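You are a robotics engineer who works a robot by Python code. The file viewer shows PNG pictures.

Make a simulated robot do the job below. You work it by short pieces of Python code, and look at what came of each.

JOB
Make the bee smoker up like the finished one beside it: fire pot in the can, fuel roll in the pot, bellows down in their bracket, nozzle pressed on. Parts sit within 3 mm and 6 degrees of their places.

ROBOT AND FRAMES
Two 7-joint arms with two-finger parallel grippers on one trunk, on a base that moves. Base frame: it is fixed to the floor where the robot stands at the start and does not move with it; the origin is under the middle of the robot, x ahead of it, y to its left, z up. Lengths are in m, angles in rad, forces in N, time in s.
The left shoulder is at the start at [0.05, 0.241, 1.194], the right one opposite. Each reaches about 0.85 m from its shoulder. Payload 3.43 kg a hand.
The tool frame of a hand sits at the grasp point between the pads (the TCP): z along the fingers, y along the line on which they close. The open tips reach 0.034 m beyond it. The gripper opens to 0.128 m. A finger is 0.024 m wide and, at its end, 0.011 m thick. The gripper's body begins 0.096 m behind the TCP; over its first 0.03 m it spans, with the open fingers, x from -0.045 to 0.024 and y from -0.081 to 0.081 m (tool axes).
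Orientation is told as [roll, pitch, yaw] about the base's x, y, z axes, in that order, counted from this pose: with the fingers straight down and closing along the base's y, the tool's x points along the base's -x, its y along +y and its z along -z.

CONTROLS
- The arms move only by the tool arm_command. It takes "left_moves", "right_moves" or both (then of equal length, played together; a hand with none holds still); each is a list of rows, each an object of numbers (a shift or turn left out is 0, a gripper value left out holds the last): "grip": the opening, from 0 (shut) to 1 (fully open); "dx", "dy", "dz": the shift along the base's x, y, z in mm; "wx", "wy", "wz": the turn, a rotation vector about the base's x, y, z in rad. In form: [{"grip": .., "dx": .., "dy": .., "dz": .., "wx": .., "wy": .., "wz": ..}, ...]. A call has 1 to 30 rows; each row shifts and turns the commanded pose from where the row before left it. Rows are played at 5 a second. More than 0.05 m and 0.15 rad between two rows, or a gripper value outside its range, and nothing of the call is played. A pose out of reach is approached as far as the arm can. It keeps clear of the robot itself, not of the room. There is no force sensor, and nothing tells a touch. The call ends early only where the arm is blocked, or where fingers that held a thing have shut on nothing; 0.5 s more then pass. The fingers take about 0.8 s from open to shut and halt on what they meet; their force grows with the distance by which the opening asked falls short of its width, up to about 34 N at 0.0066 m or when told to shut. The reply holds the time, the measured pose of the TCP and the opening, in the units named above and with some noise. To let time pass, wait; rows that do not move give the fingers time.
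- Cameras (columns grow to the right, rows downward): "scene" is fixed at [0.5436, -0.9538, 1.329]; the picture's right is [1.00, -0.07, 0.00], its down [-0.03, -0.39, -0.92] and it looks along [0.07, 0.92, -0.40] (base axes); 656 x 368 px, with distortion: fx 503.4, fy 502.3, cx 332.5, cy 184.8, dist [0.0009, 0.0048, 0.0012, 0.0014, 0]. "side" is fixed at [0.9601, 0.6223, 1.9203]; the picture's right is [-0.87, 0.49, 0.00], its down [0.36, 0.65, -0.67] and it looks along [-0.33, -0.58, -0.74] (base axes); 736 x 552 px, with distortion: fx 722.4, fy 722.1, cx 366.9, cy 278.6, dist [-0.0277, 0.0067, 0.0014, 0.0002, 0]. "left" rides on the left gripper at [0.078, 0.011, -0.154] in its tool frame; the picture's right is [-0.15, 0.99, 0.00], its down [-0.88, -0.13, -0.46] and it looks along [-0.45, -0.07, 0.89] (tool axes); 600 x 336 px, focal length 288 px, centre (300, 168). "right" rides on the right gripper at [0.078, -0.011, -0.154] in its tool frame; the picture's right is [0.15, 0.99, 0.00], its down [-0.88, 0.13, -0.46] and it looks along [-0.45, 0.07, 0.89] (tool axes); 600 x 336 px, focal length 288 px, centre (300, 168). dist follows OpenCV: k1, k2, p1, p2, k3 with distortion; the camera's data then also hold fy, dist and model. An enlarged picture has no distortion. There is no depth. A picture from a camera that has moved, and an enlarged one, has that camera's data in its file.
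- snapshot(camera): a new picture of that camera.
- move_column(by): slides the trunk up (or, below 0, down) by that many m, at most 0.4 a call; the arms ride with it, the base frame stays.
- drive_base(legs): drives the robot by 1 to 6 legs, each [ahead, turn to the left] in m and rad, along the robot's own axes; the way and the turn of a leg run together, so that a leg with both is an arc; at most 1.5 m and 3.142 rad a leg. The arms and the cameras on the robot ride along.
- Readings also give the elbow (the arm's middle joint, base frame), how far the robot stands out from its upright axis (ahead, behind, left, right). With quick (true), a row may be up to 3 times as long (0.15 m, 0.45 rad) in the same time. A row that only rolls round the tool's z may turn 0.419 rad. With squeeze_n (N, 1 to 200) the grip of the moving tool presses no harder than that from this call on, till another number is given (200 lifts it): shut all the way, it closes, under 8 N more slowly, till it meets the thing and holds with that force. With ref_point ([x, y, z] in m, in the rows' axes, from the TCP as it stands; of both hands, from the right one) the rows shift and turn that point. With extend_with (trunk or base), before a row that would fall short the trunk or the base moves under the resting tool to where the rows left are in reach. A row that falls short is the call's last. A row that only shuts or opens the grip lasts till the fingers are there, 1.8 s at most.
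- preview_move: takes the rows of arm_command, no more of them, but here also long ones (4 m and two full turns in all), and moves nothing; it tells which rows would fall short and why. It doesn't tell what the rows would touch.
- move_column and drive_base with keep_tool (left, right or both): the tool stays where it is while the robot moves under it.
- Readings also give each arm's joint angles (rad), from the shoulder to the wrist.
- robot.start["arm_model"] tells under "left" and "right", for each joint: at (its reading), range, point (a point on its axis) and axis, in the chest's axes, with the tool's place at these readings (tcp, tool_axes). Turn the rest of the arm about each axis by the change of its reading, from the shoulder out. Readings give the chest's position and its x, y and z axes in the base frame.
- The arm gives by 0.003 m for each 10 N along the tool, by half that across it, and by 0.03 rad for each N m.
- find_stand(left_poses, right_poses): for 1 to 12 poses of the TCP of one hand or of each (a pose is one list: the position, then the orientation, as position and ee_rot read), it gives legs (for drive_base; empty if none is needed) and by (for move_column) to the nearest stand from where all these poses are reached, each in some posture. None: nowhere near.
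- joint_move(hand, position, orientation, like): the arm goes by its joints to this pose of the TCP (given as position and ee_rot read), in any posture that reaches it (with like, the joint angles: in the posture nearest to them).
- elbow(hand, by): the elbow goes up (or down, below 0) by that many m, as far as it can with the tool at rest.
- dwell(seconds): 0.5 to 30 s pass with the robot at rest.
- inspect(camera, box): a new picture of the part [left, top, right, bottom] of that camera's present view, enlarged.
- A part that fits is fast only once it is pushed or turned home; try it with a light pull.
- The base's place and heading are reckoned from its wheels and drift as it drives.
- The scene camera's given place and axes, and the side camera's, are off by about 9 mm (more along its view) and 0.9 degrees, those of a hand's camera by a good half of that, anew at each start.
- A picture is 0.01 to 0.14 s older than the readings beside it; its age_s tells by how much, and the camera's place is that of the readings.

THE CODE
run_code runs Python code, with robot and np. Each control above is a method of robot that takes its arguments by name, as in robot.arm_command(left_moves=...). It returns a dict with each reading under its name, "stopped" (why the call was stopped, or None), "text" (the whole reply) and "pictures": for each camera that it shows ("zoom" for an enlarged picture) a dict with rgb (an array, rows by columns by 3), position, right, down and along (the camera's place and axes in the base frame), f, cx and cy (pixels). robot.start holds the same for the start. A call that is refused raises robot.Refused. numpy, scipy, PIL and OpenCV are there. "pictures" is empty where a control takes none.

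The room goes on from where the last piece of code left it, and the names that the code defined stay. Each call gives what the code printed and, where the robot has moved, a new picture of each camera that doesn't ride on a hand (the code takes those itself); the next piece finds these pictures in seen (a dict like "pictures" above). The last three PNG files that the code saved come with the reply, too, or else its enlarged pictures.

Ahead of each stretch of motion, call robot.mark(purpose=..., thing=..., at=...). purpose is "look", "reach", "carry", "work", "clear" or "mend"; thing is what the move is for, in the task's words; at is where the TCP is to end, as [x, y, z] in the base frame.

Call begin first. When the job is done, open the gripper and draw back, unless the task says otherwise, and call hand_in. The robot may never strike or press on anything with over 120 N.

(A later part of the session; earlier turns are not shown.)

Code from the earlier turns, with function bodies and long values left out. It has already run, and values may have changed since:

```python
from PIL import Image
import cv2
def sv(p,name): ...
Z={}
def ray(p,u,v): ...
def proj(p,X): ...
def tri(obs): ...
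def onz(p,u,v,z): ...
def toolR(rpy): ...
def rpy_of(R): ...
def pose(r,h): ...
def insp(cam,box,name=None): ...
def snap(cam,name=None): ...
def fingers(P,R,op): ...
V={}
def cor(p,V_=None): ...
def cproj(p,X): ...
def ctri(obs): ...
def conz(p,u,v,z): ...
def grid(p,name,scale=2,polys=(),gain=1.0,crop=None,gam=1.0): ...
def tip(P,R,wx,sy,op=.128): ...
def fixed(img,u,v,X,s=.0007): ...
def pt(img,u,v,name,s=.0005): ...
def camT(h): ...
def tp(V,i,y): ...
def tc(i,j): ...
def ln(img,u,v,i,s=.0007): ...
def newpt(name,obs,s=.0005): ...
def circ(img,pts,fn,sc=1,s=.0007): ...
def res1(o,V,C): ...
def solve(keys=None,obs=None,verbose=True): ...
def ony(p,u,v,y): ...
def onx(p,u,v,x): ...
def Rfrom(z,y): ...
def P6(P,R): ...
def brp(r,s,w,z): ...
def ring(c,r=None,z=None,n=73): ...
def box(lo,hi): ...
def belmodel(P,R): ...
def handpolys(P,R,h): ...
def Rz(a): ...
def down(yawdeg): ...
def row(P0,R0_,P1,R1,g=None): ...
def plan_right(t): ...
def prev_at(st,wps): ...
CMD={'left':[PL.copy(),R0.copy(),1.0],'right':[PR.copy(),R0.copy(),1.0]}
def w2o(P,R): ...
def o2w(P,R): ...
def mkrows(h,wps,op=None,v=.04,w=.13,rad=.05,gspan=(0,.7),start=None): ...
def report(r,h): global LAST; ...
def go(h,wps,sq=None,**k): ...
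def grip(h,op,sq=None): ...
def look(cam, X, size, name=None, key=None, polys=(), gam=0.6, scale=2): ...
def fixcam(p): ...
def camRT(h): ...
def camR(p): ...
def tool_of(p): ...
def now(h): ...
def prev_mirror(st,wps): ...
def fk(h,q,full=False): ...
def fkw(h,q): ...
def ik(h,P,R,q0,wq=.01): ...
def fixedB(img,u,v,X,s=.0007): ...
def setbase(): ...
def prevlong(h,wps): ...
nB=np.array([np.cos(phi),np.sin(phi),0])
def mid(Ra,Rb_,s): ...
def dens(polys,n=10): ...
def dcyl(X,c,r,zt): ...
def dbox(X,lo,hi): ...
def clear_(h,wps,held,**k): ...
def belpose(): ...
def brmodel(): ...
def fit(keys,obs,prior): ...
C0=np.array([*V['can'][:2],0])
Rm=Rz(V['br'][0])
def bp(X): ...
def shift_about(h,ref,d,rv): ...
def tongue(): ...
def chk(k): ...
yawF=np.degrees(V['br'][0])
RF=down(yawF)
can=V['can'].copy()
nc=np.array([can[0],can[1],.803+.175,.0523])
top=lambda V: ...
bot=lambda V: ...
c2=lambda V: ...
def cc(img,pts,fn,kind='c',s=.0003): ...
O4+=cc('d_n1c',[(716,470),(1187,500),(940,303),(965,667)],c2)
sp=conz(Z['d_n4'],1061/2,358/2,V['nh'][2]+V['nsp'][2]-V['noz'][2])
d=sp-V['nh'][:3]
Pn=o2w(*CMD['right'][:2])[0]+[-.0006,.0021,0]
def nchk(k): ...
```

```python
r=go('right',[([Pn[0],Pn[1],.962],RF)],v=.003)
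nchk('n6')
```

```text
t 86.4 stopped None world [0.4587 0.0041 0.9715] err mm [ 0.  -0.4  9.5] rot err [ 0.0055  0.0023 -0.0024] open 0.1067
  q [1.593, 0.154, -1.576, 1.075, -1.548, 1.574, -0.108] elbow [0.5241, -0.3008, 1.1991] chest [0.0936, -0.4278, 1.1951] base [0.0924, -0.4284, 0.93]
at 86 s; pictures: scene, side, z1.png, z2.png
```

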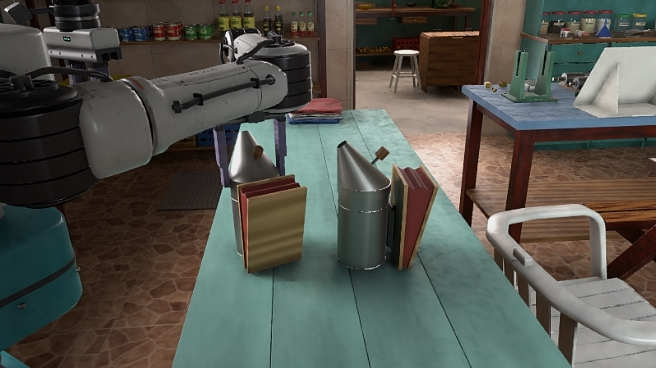

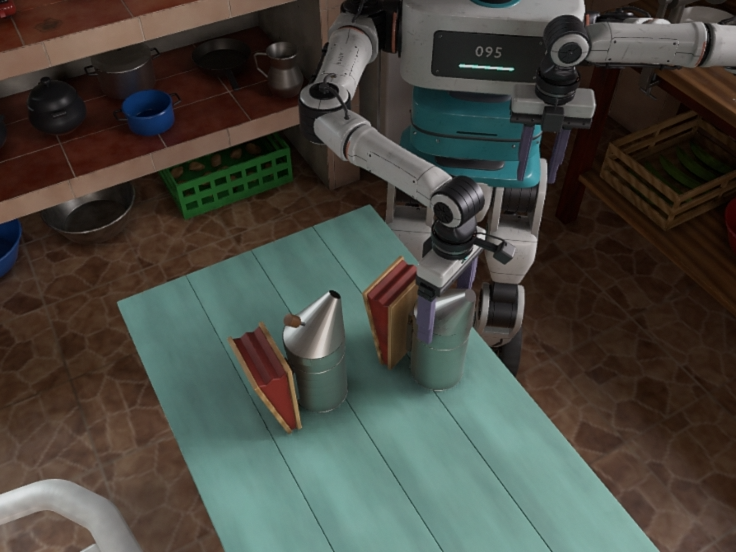

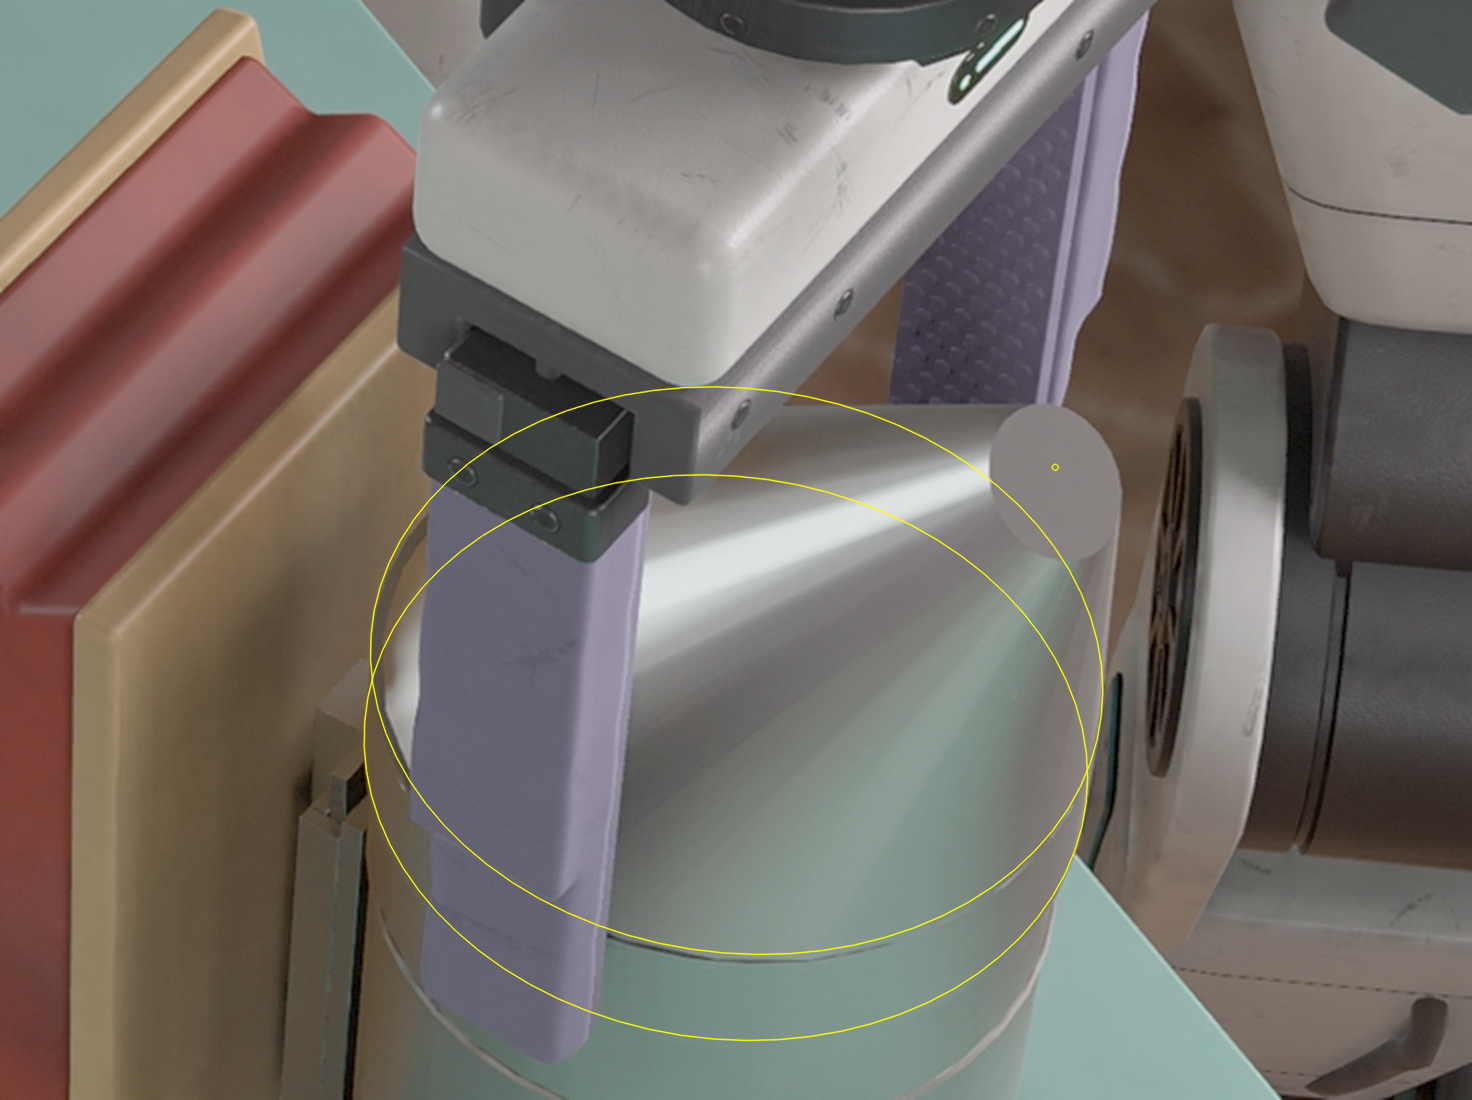

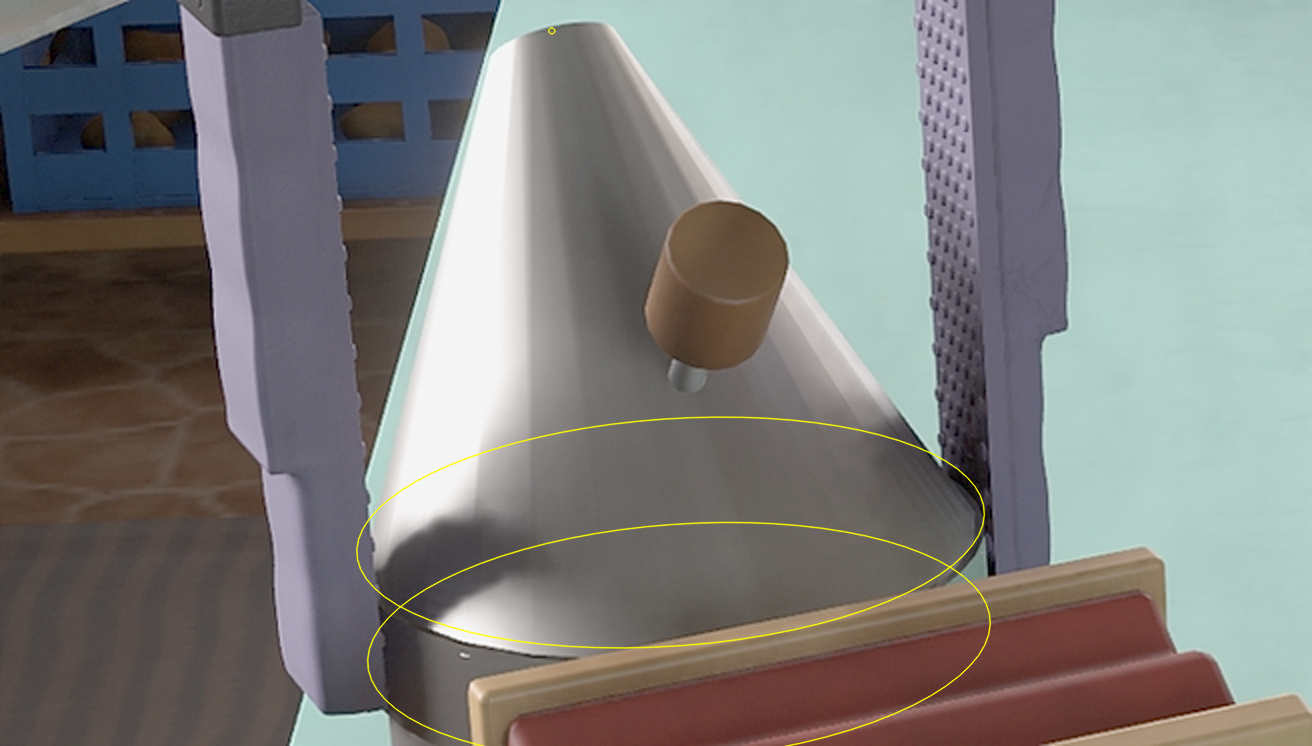

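```python
Xs=[.475,-.03,.9]
a=look('scene',Xs,.5,None,'s_pre');b=look('side',Xs,.33,None,'d_pre')
r=go('right',[([Pn[0],Pn[1],.9745],RF)],v=.003)
a2=look('scene',Xs,.5,None,'s_pull');b2=look('side',Xs,.33,None,'d_pull')
def ana(p,q,name):
    g=lambda p:(255*(np.asarray(p['rgb']).mean(2)/255)**.6).astype(np.uint8)
    Image.fromarray(cv2.resize(np.dstack([g(p),g(q),g(q)]),None,fx=2,fy=2,interpolation=cv2.INTER_CUBIC)).save(name)
nchk('n7');ana(b,b2,'z3.png')
```

```text
t 88.0 stopped None world [0.459  0.0047 0.9731] err mm [ 0.3  0.2 -1.4] rot err [ 0.0033  0.0024 -0.0024] open 0.1067
  q [1.597, 0.155, -1.574, 1.082, -1.546, 1.578, -0.105] elbow [0.525, -0.3009, 1.2028] chest [0.094, -0.4267, 1.1946] base [0.0924, -0.4284, 0.93]
at 88 s; pictures: scene, side, z1.png, z2.png, z3.png
```

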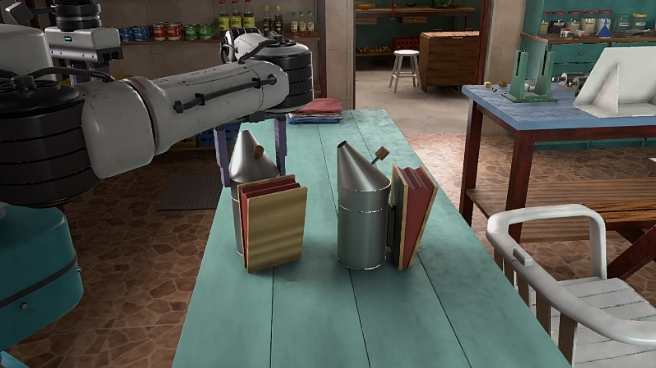

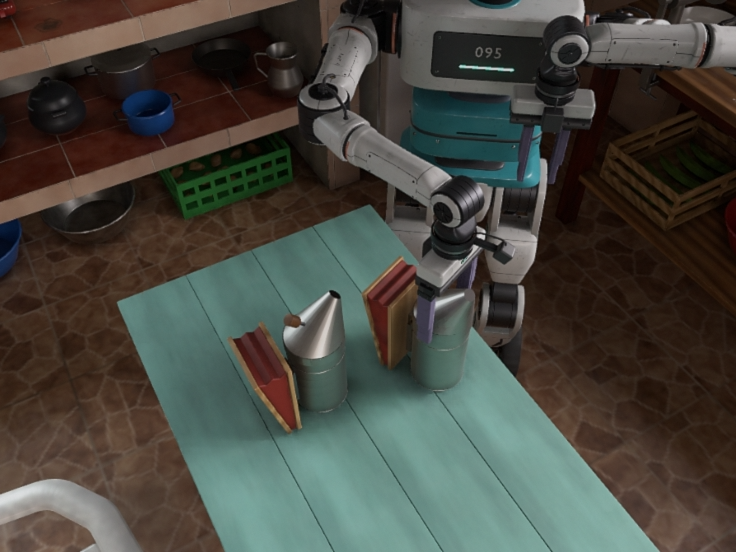

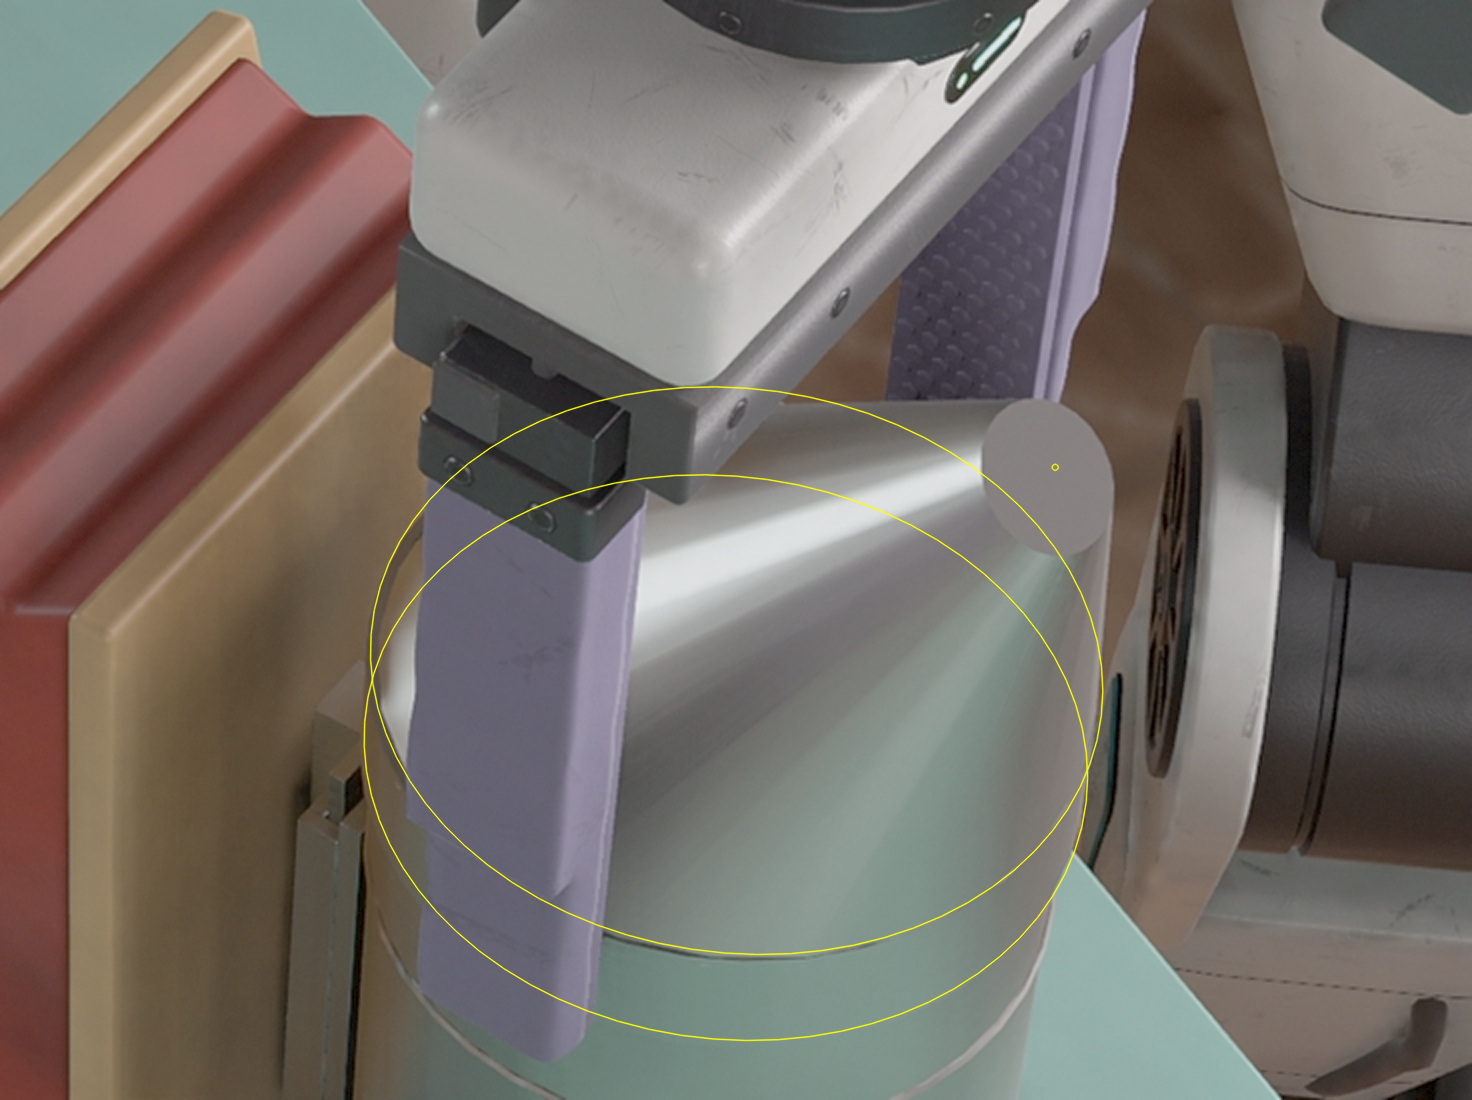

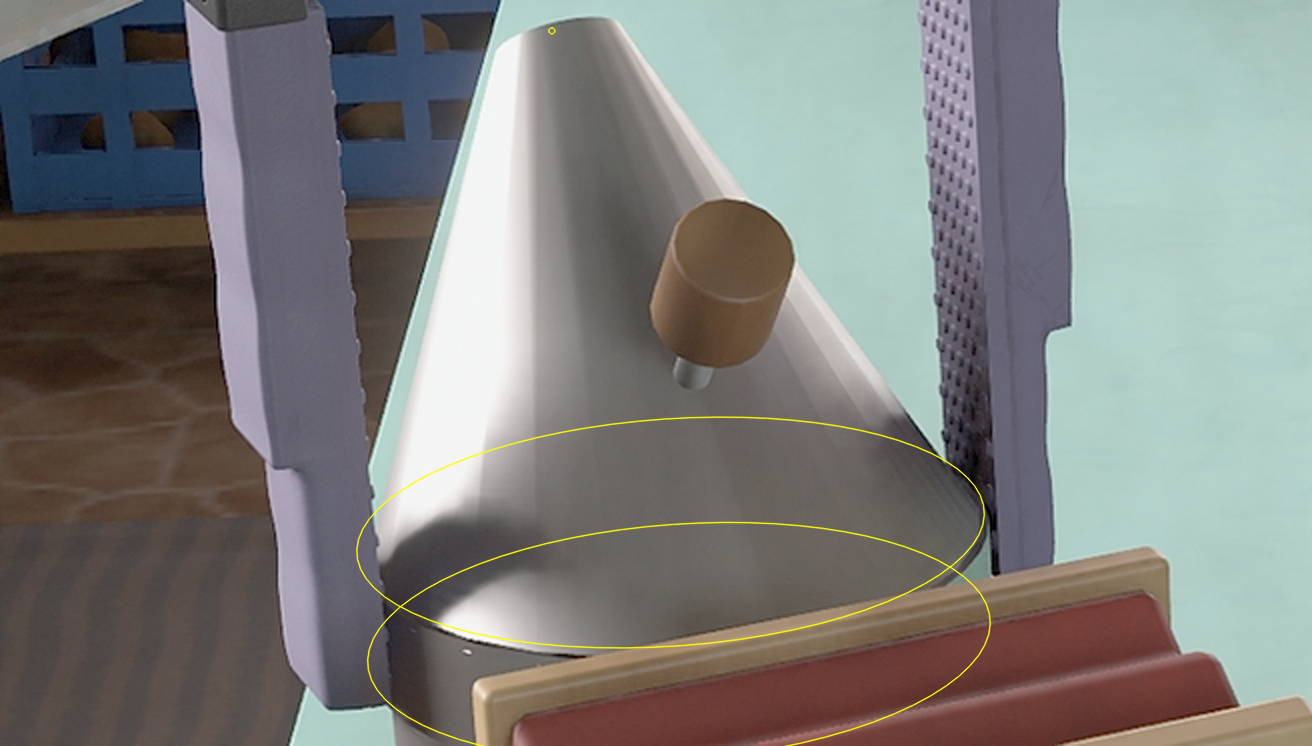

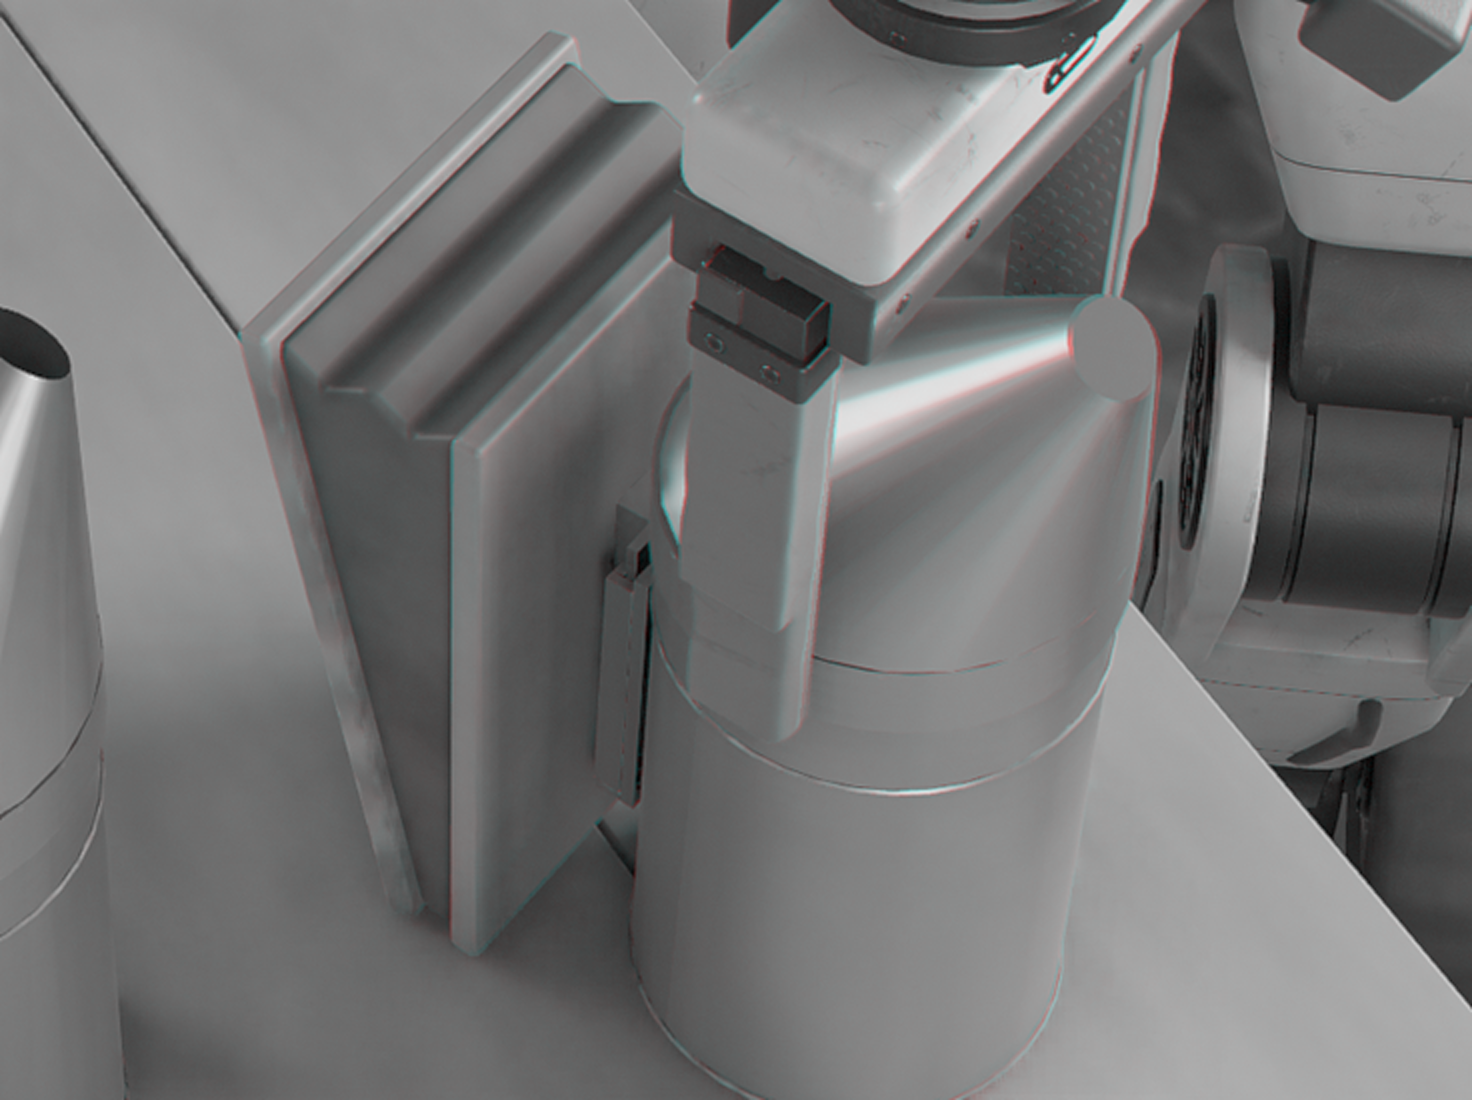

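```python
r=go('right',[([Pn[0],Pn[1],.970],RF)],v=.003)
end=[.47,-.24,1.13]
robot.mark(purpose='clear',thing='nozzle',at=[float(a) for a in w2o(end,RF)[0]])
r=grip('right',.128)
r=go('right',[([Pn[0],Pn[1],1.125],RF),(end,RF)],v=.035,rad=.04)
look('scene',[.6,-.06,.905],.52,'z1.png','s_end');look('side',[.61,-.05,.9],.46,'z2.png','d_end');look('side',nc[:3]-[0,0,.02],.1,'z3.png','d_end2');
```

```text
t 89.0 stopped None world [0.4586 0.005  0.973 ] err mm [-0.1  0.5  3. ] rot err [ 0.0041  0.0006 -0.0024] open 0.1067
  q [1.597, 0.154, -1.576, 1.08, -1.548, 1.576, -0.105] elbow [0.525, -0.3009, 1.2028] chest [0.0935, -0.4271, 1.1948] base [0.0924, -0.4284, 0.93]
t 89.8 stopped None world [0.4581 0.0036 0.9702] err mm [-0.6 -0.9  0.2] rot err [0.0028 0.0012 0.0026] open 0.128
  q [1.595, 0.154, -1.576, 1.082, -1.548, 1.578, -0.108] elbow [0.5254, -0.2976, 1.2015] chest [0.0935, -0.4271, 1.1947] base [0.0924, -0.4284, 0.93]
t 93.0 stopped None world [ 0.4714 -0.241   1.1283] err mm [ 1.4 -1.  -1.7] rot err [0.0063 0.0005 0.0036] open 0.128
  q [1.941, 0.85, -1.421, 2.012, -1.157, 1.838, 0.201] elbow [0.6156, -0.4987, 1.2766] chest [0.0946, -0.4262, 1.1933] base [0.0924, -0.4284, 0.93]
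at 93 s; pictures: scene, side, z1.png, z2.png, z3.png
```

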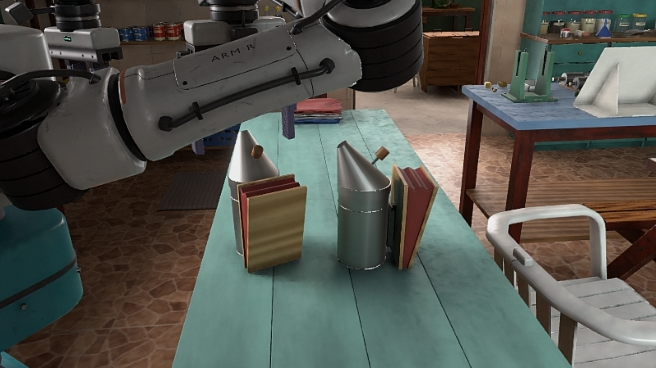

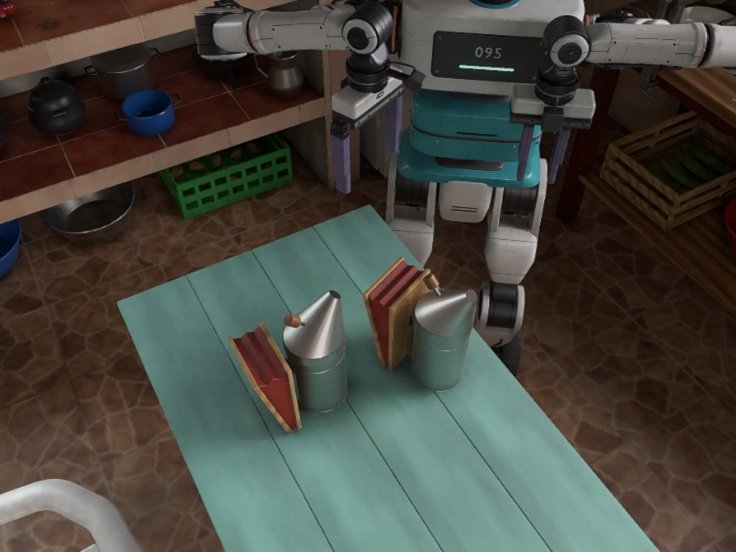

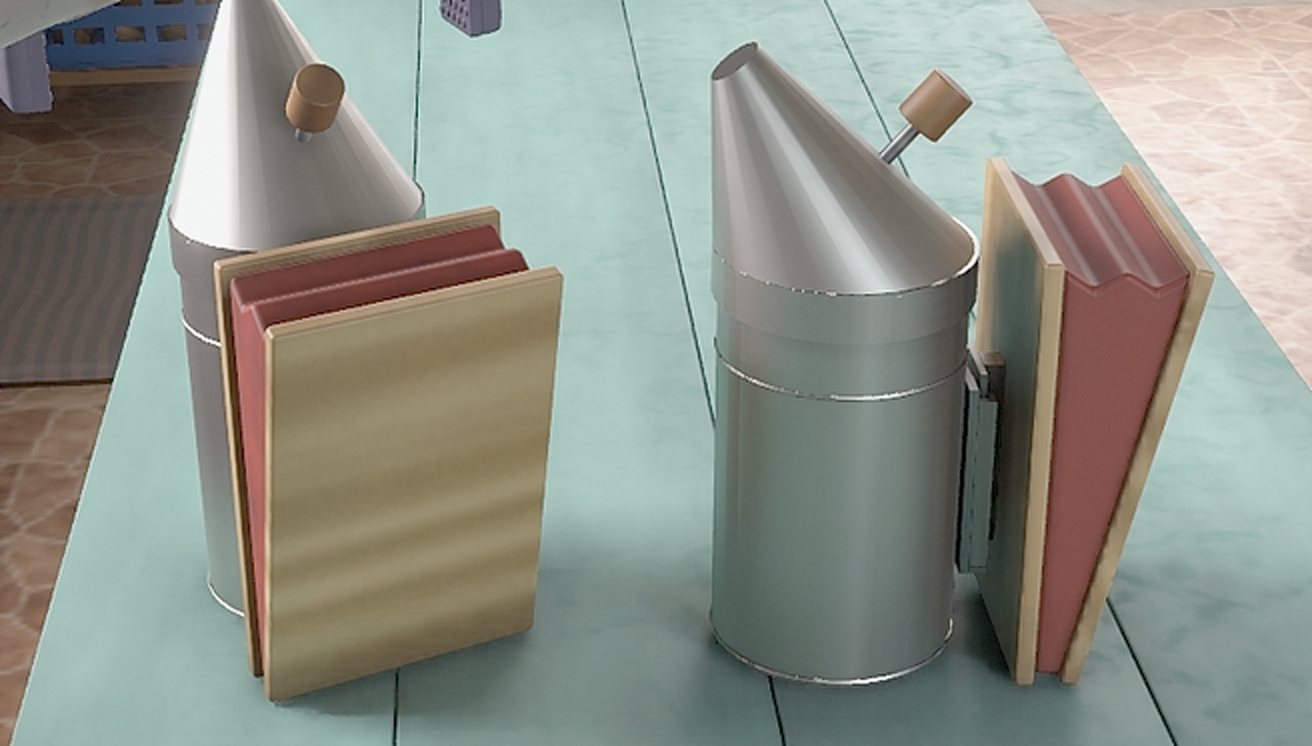

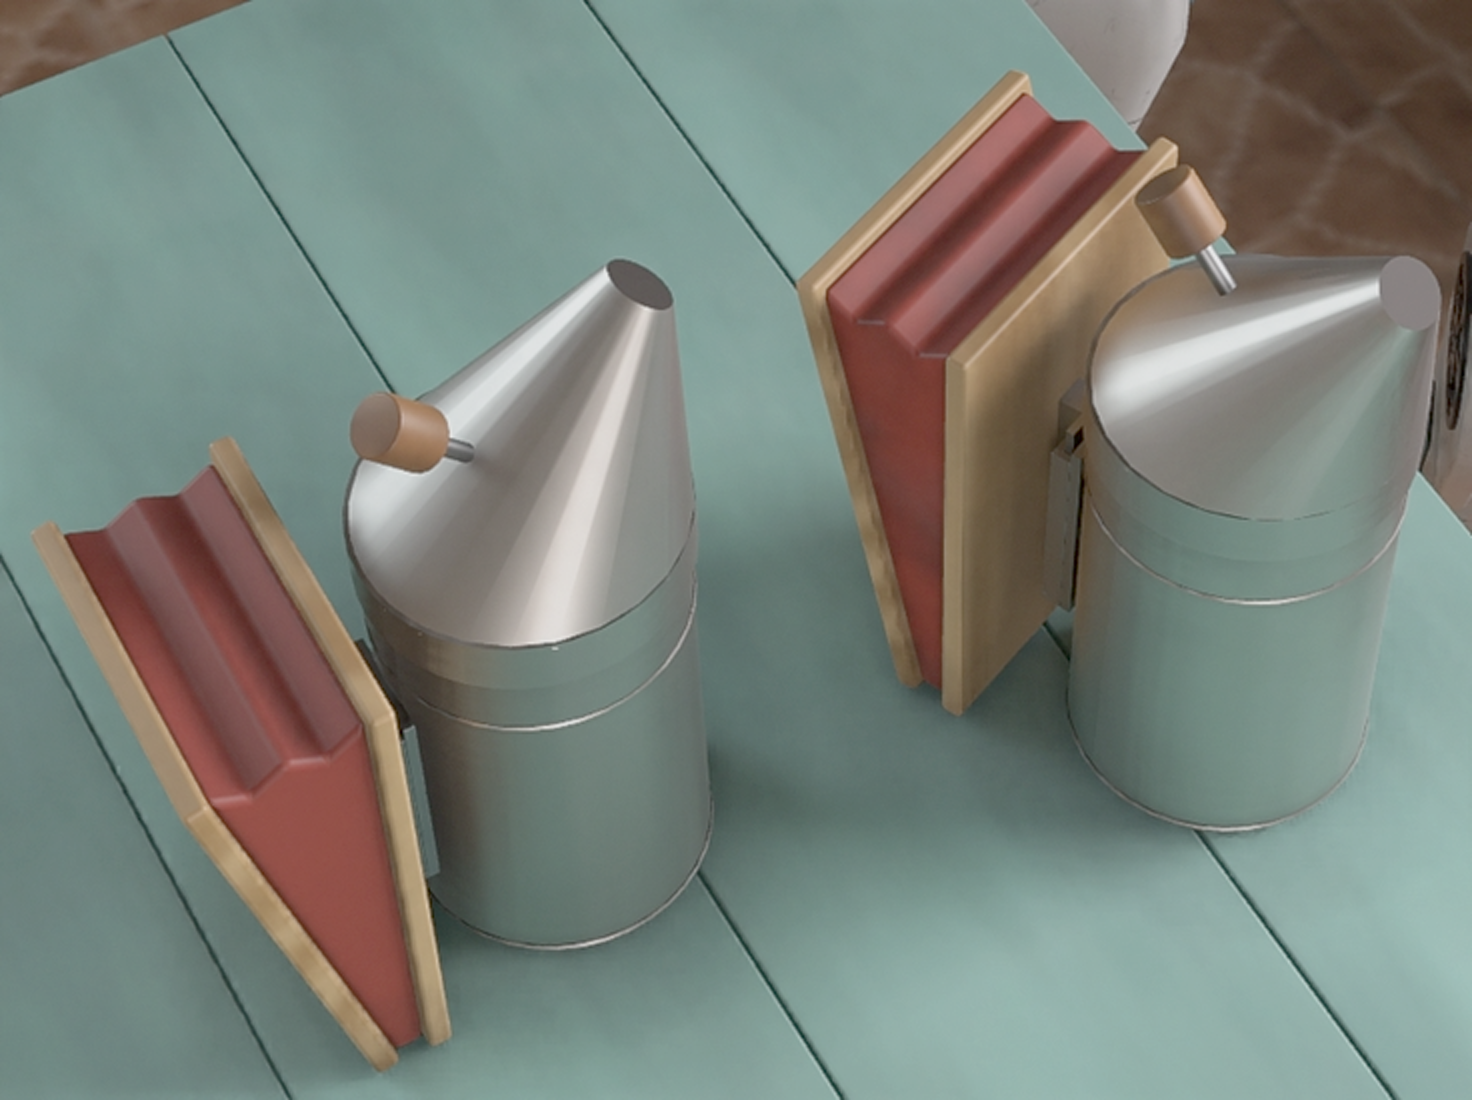

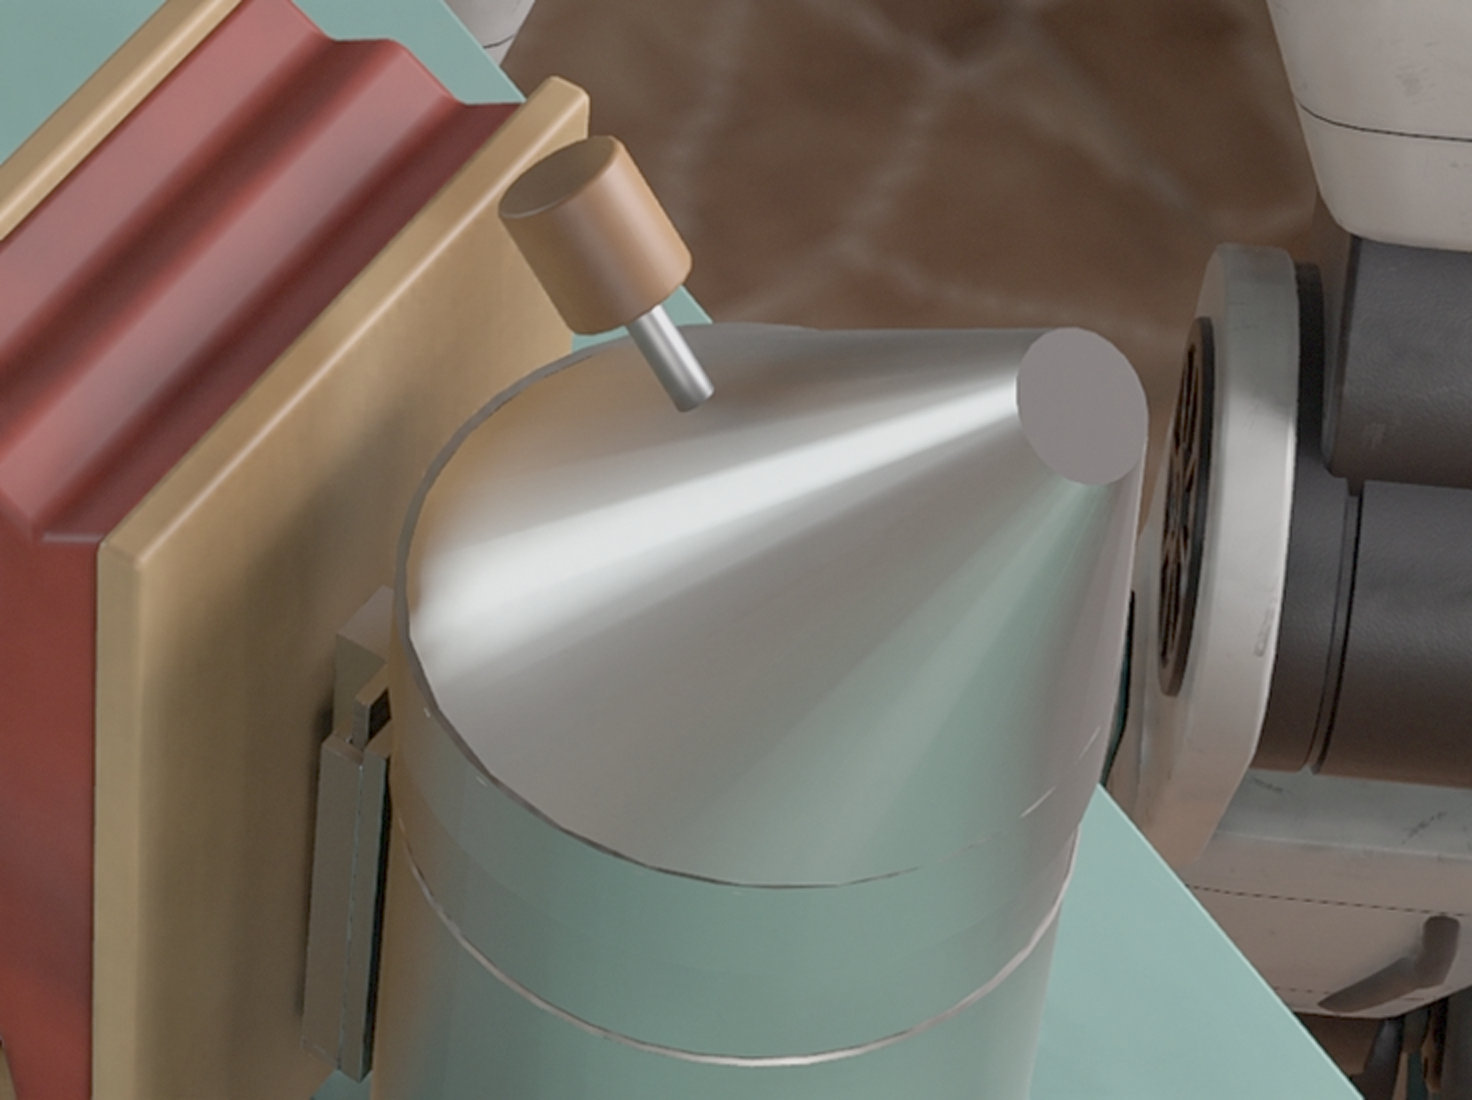

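```python
def oncyl(p,u,v,c,r):
    o,d=ray(cor(p),u,v);w=o[:2]-c[:2];a=d[:2]@d[:2];b=w@d[:2];t=(-b-np.sqrt(b*b-a*(w@w-r*r)))/a;return o+t*d
D=Z['d_end'];S=Z['s_end']
for nm,c,ps in[('finished',V['fin'],[(517,647),(530,729),(555,947)]),('mine',V['can2'],[(1270,520),(1261,602),(1228,828)])]:
    z=[oncyl(D,u/2,v/2,c,r_)[2] for (u,v),r_ in zip(ps,(.0523,.0503,.0503))];print(nm,'skirt top over bead, over foot',z[0]-z[1],z[0]-z[2])
kf=ctri([(S,955/2,85/2),(D,375/2,426/2)])[0];km=ctri([(S,320/2,84/2),(D,1163/2,184/2)])[0]
for nm,k,c,ph in[('finished',kf,V['fin'],0),('mine',km,V['can2'],yawF)]:
    d=k-c[:3];print(nm,'knob r',np.hypot(*d[:2]),'z',k[2],'heading vs bracket',np.degrees(np.arctan2(d[1],d[0]))-ph)
print('finished board top',ctri([(S,996/2,158/2),(D,382/2,717/2)])[0]-[*V['fin'][:2],0],ctri([(S,1054/2,265/2),(D,221/2,439/2)])[0]-[*V['fin'][:2],0])
print('my board top',Rm.T@(ctri([(S,497/2,208/2),(D,955/2,361/2)])[0]-C0),Rm.T@(ctri([(S,217/2,265/2),(D,1170/2,141/2)])[0]-C0))
```

```text
finished skirt top over bead, over foot 0.0446072609999798 0.16720035087436147
mine skirt top over bead, over foot 0.043988535853582644 0.1694248640822641
finished knob r 0.040860616436030145 z 1.0173578453900396 heading vs bracket -0.5529489784073667
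mine knob r 0.037392329428714885 z 1.0164648092842359 heading vs bracket 0.06280950861372503
finished board top [0.0697 0.0554 0.9653] [ 0.0691 -0.0575  0.9657]
my board top [0.0703 0.058  0.9651] [ 0.07   -0.0561  0.9645]
at 93 s; pictures: none, as the robot has not moved
```

Request:
hand_in()

```text
Handed in.
```

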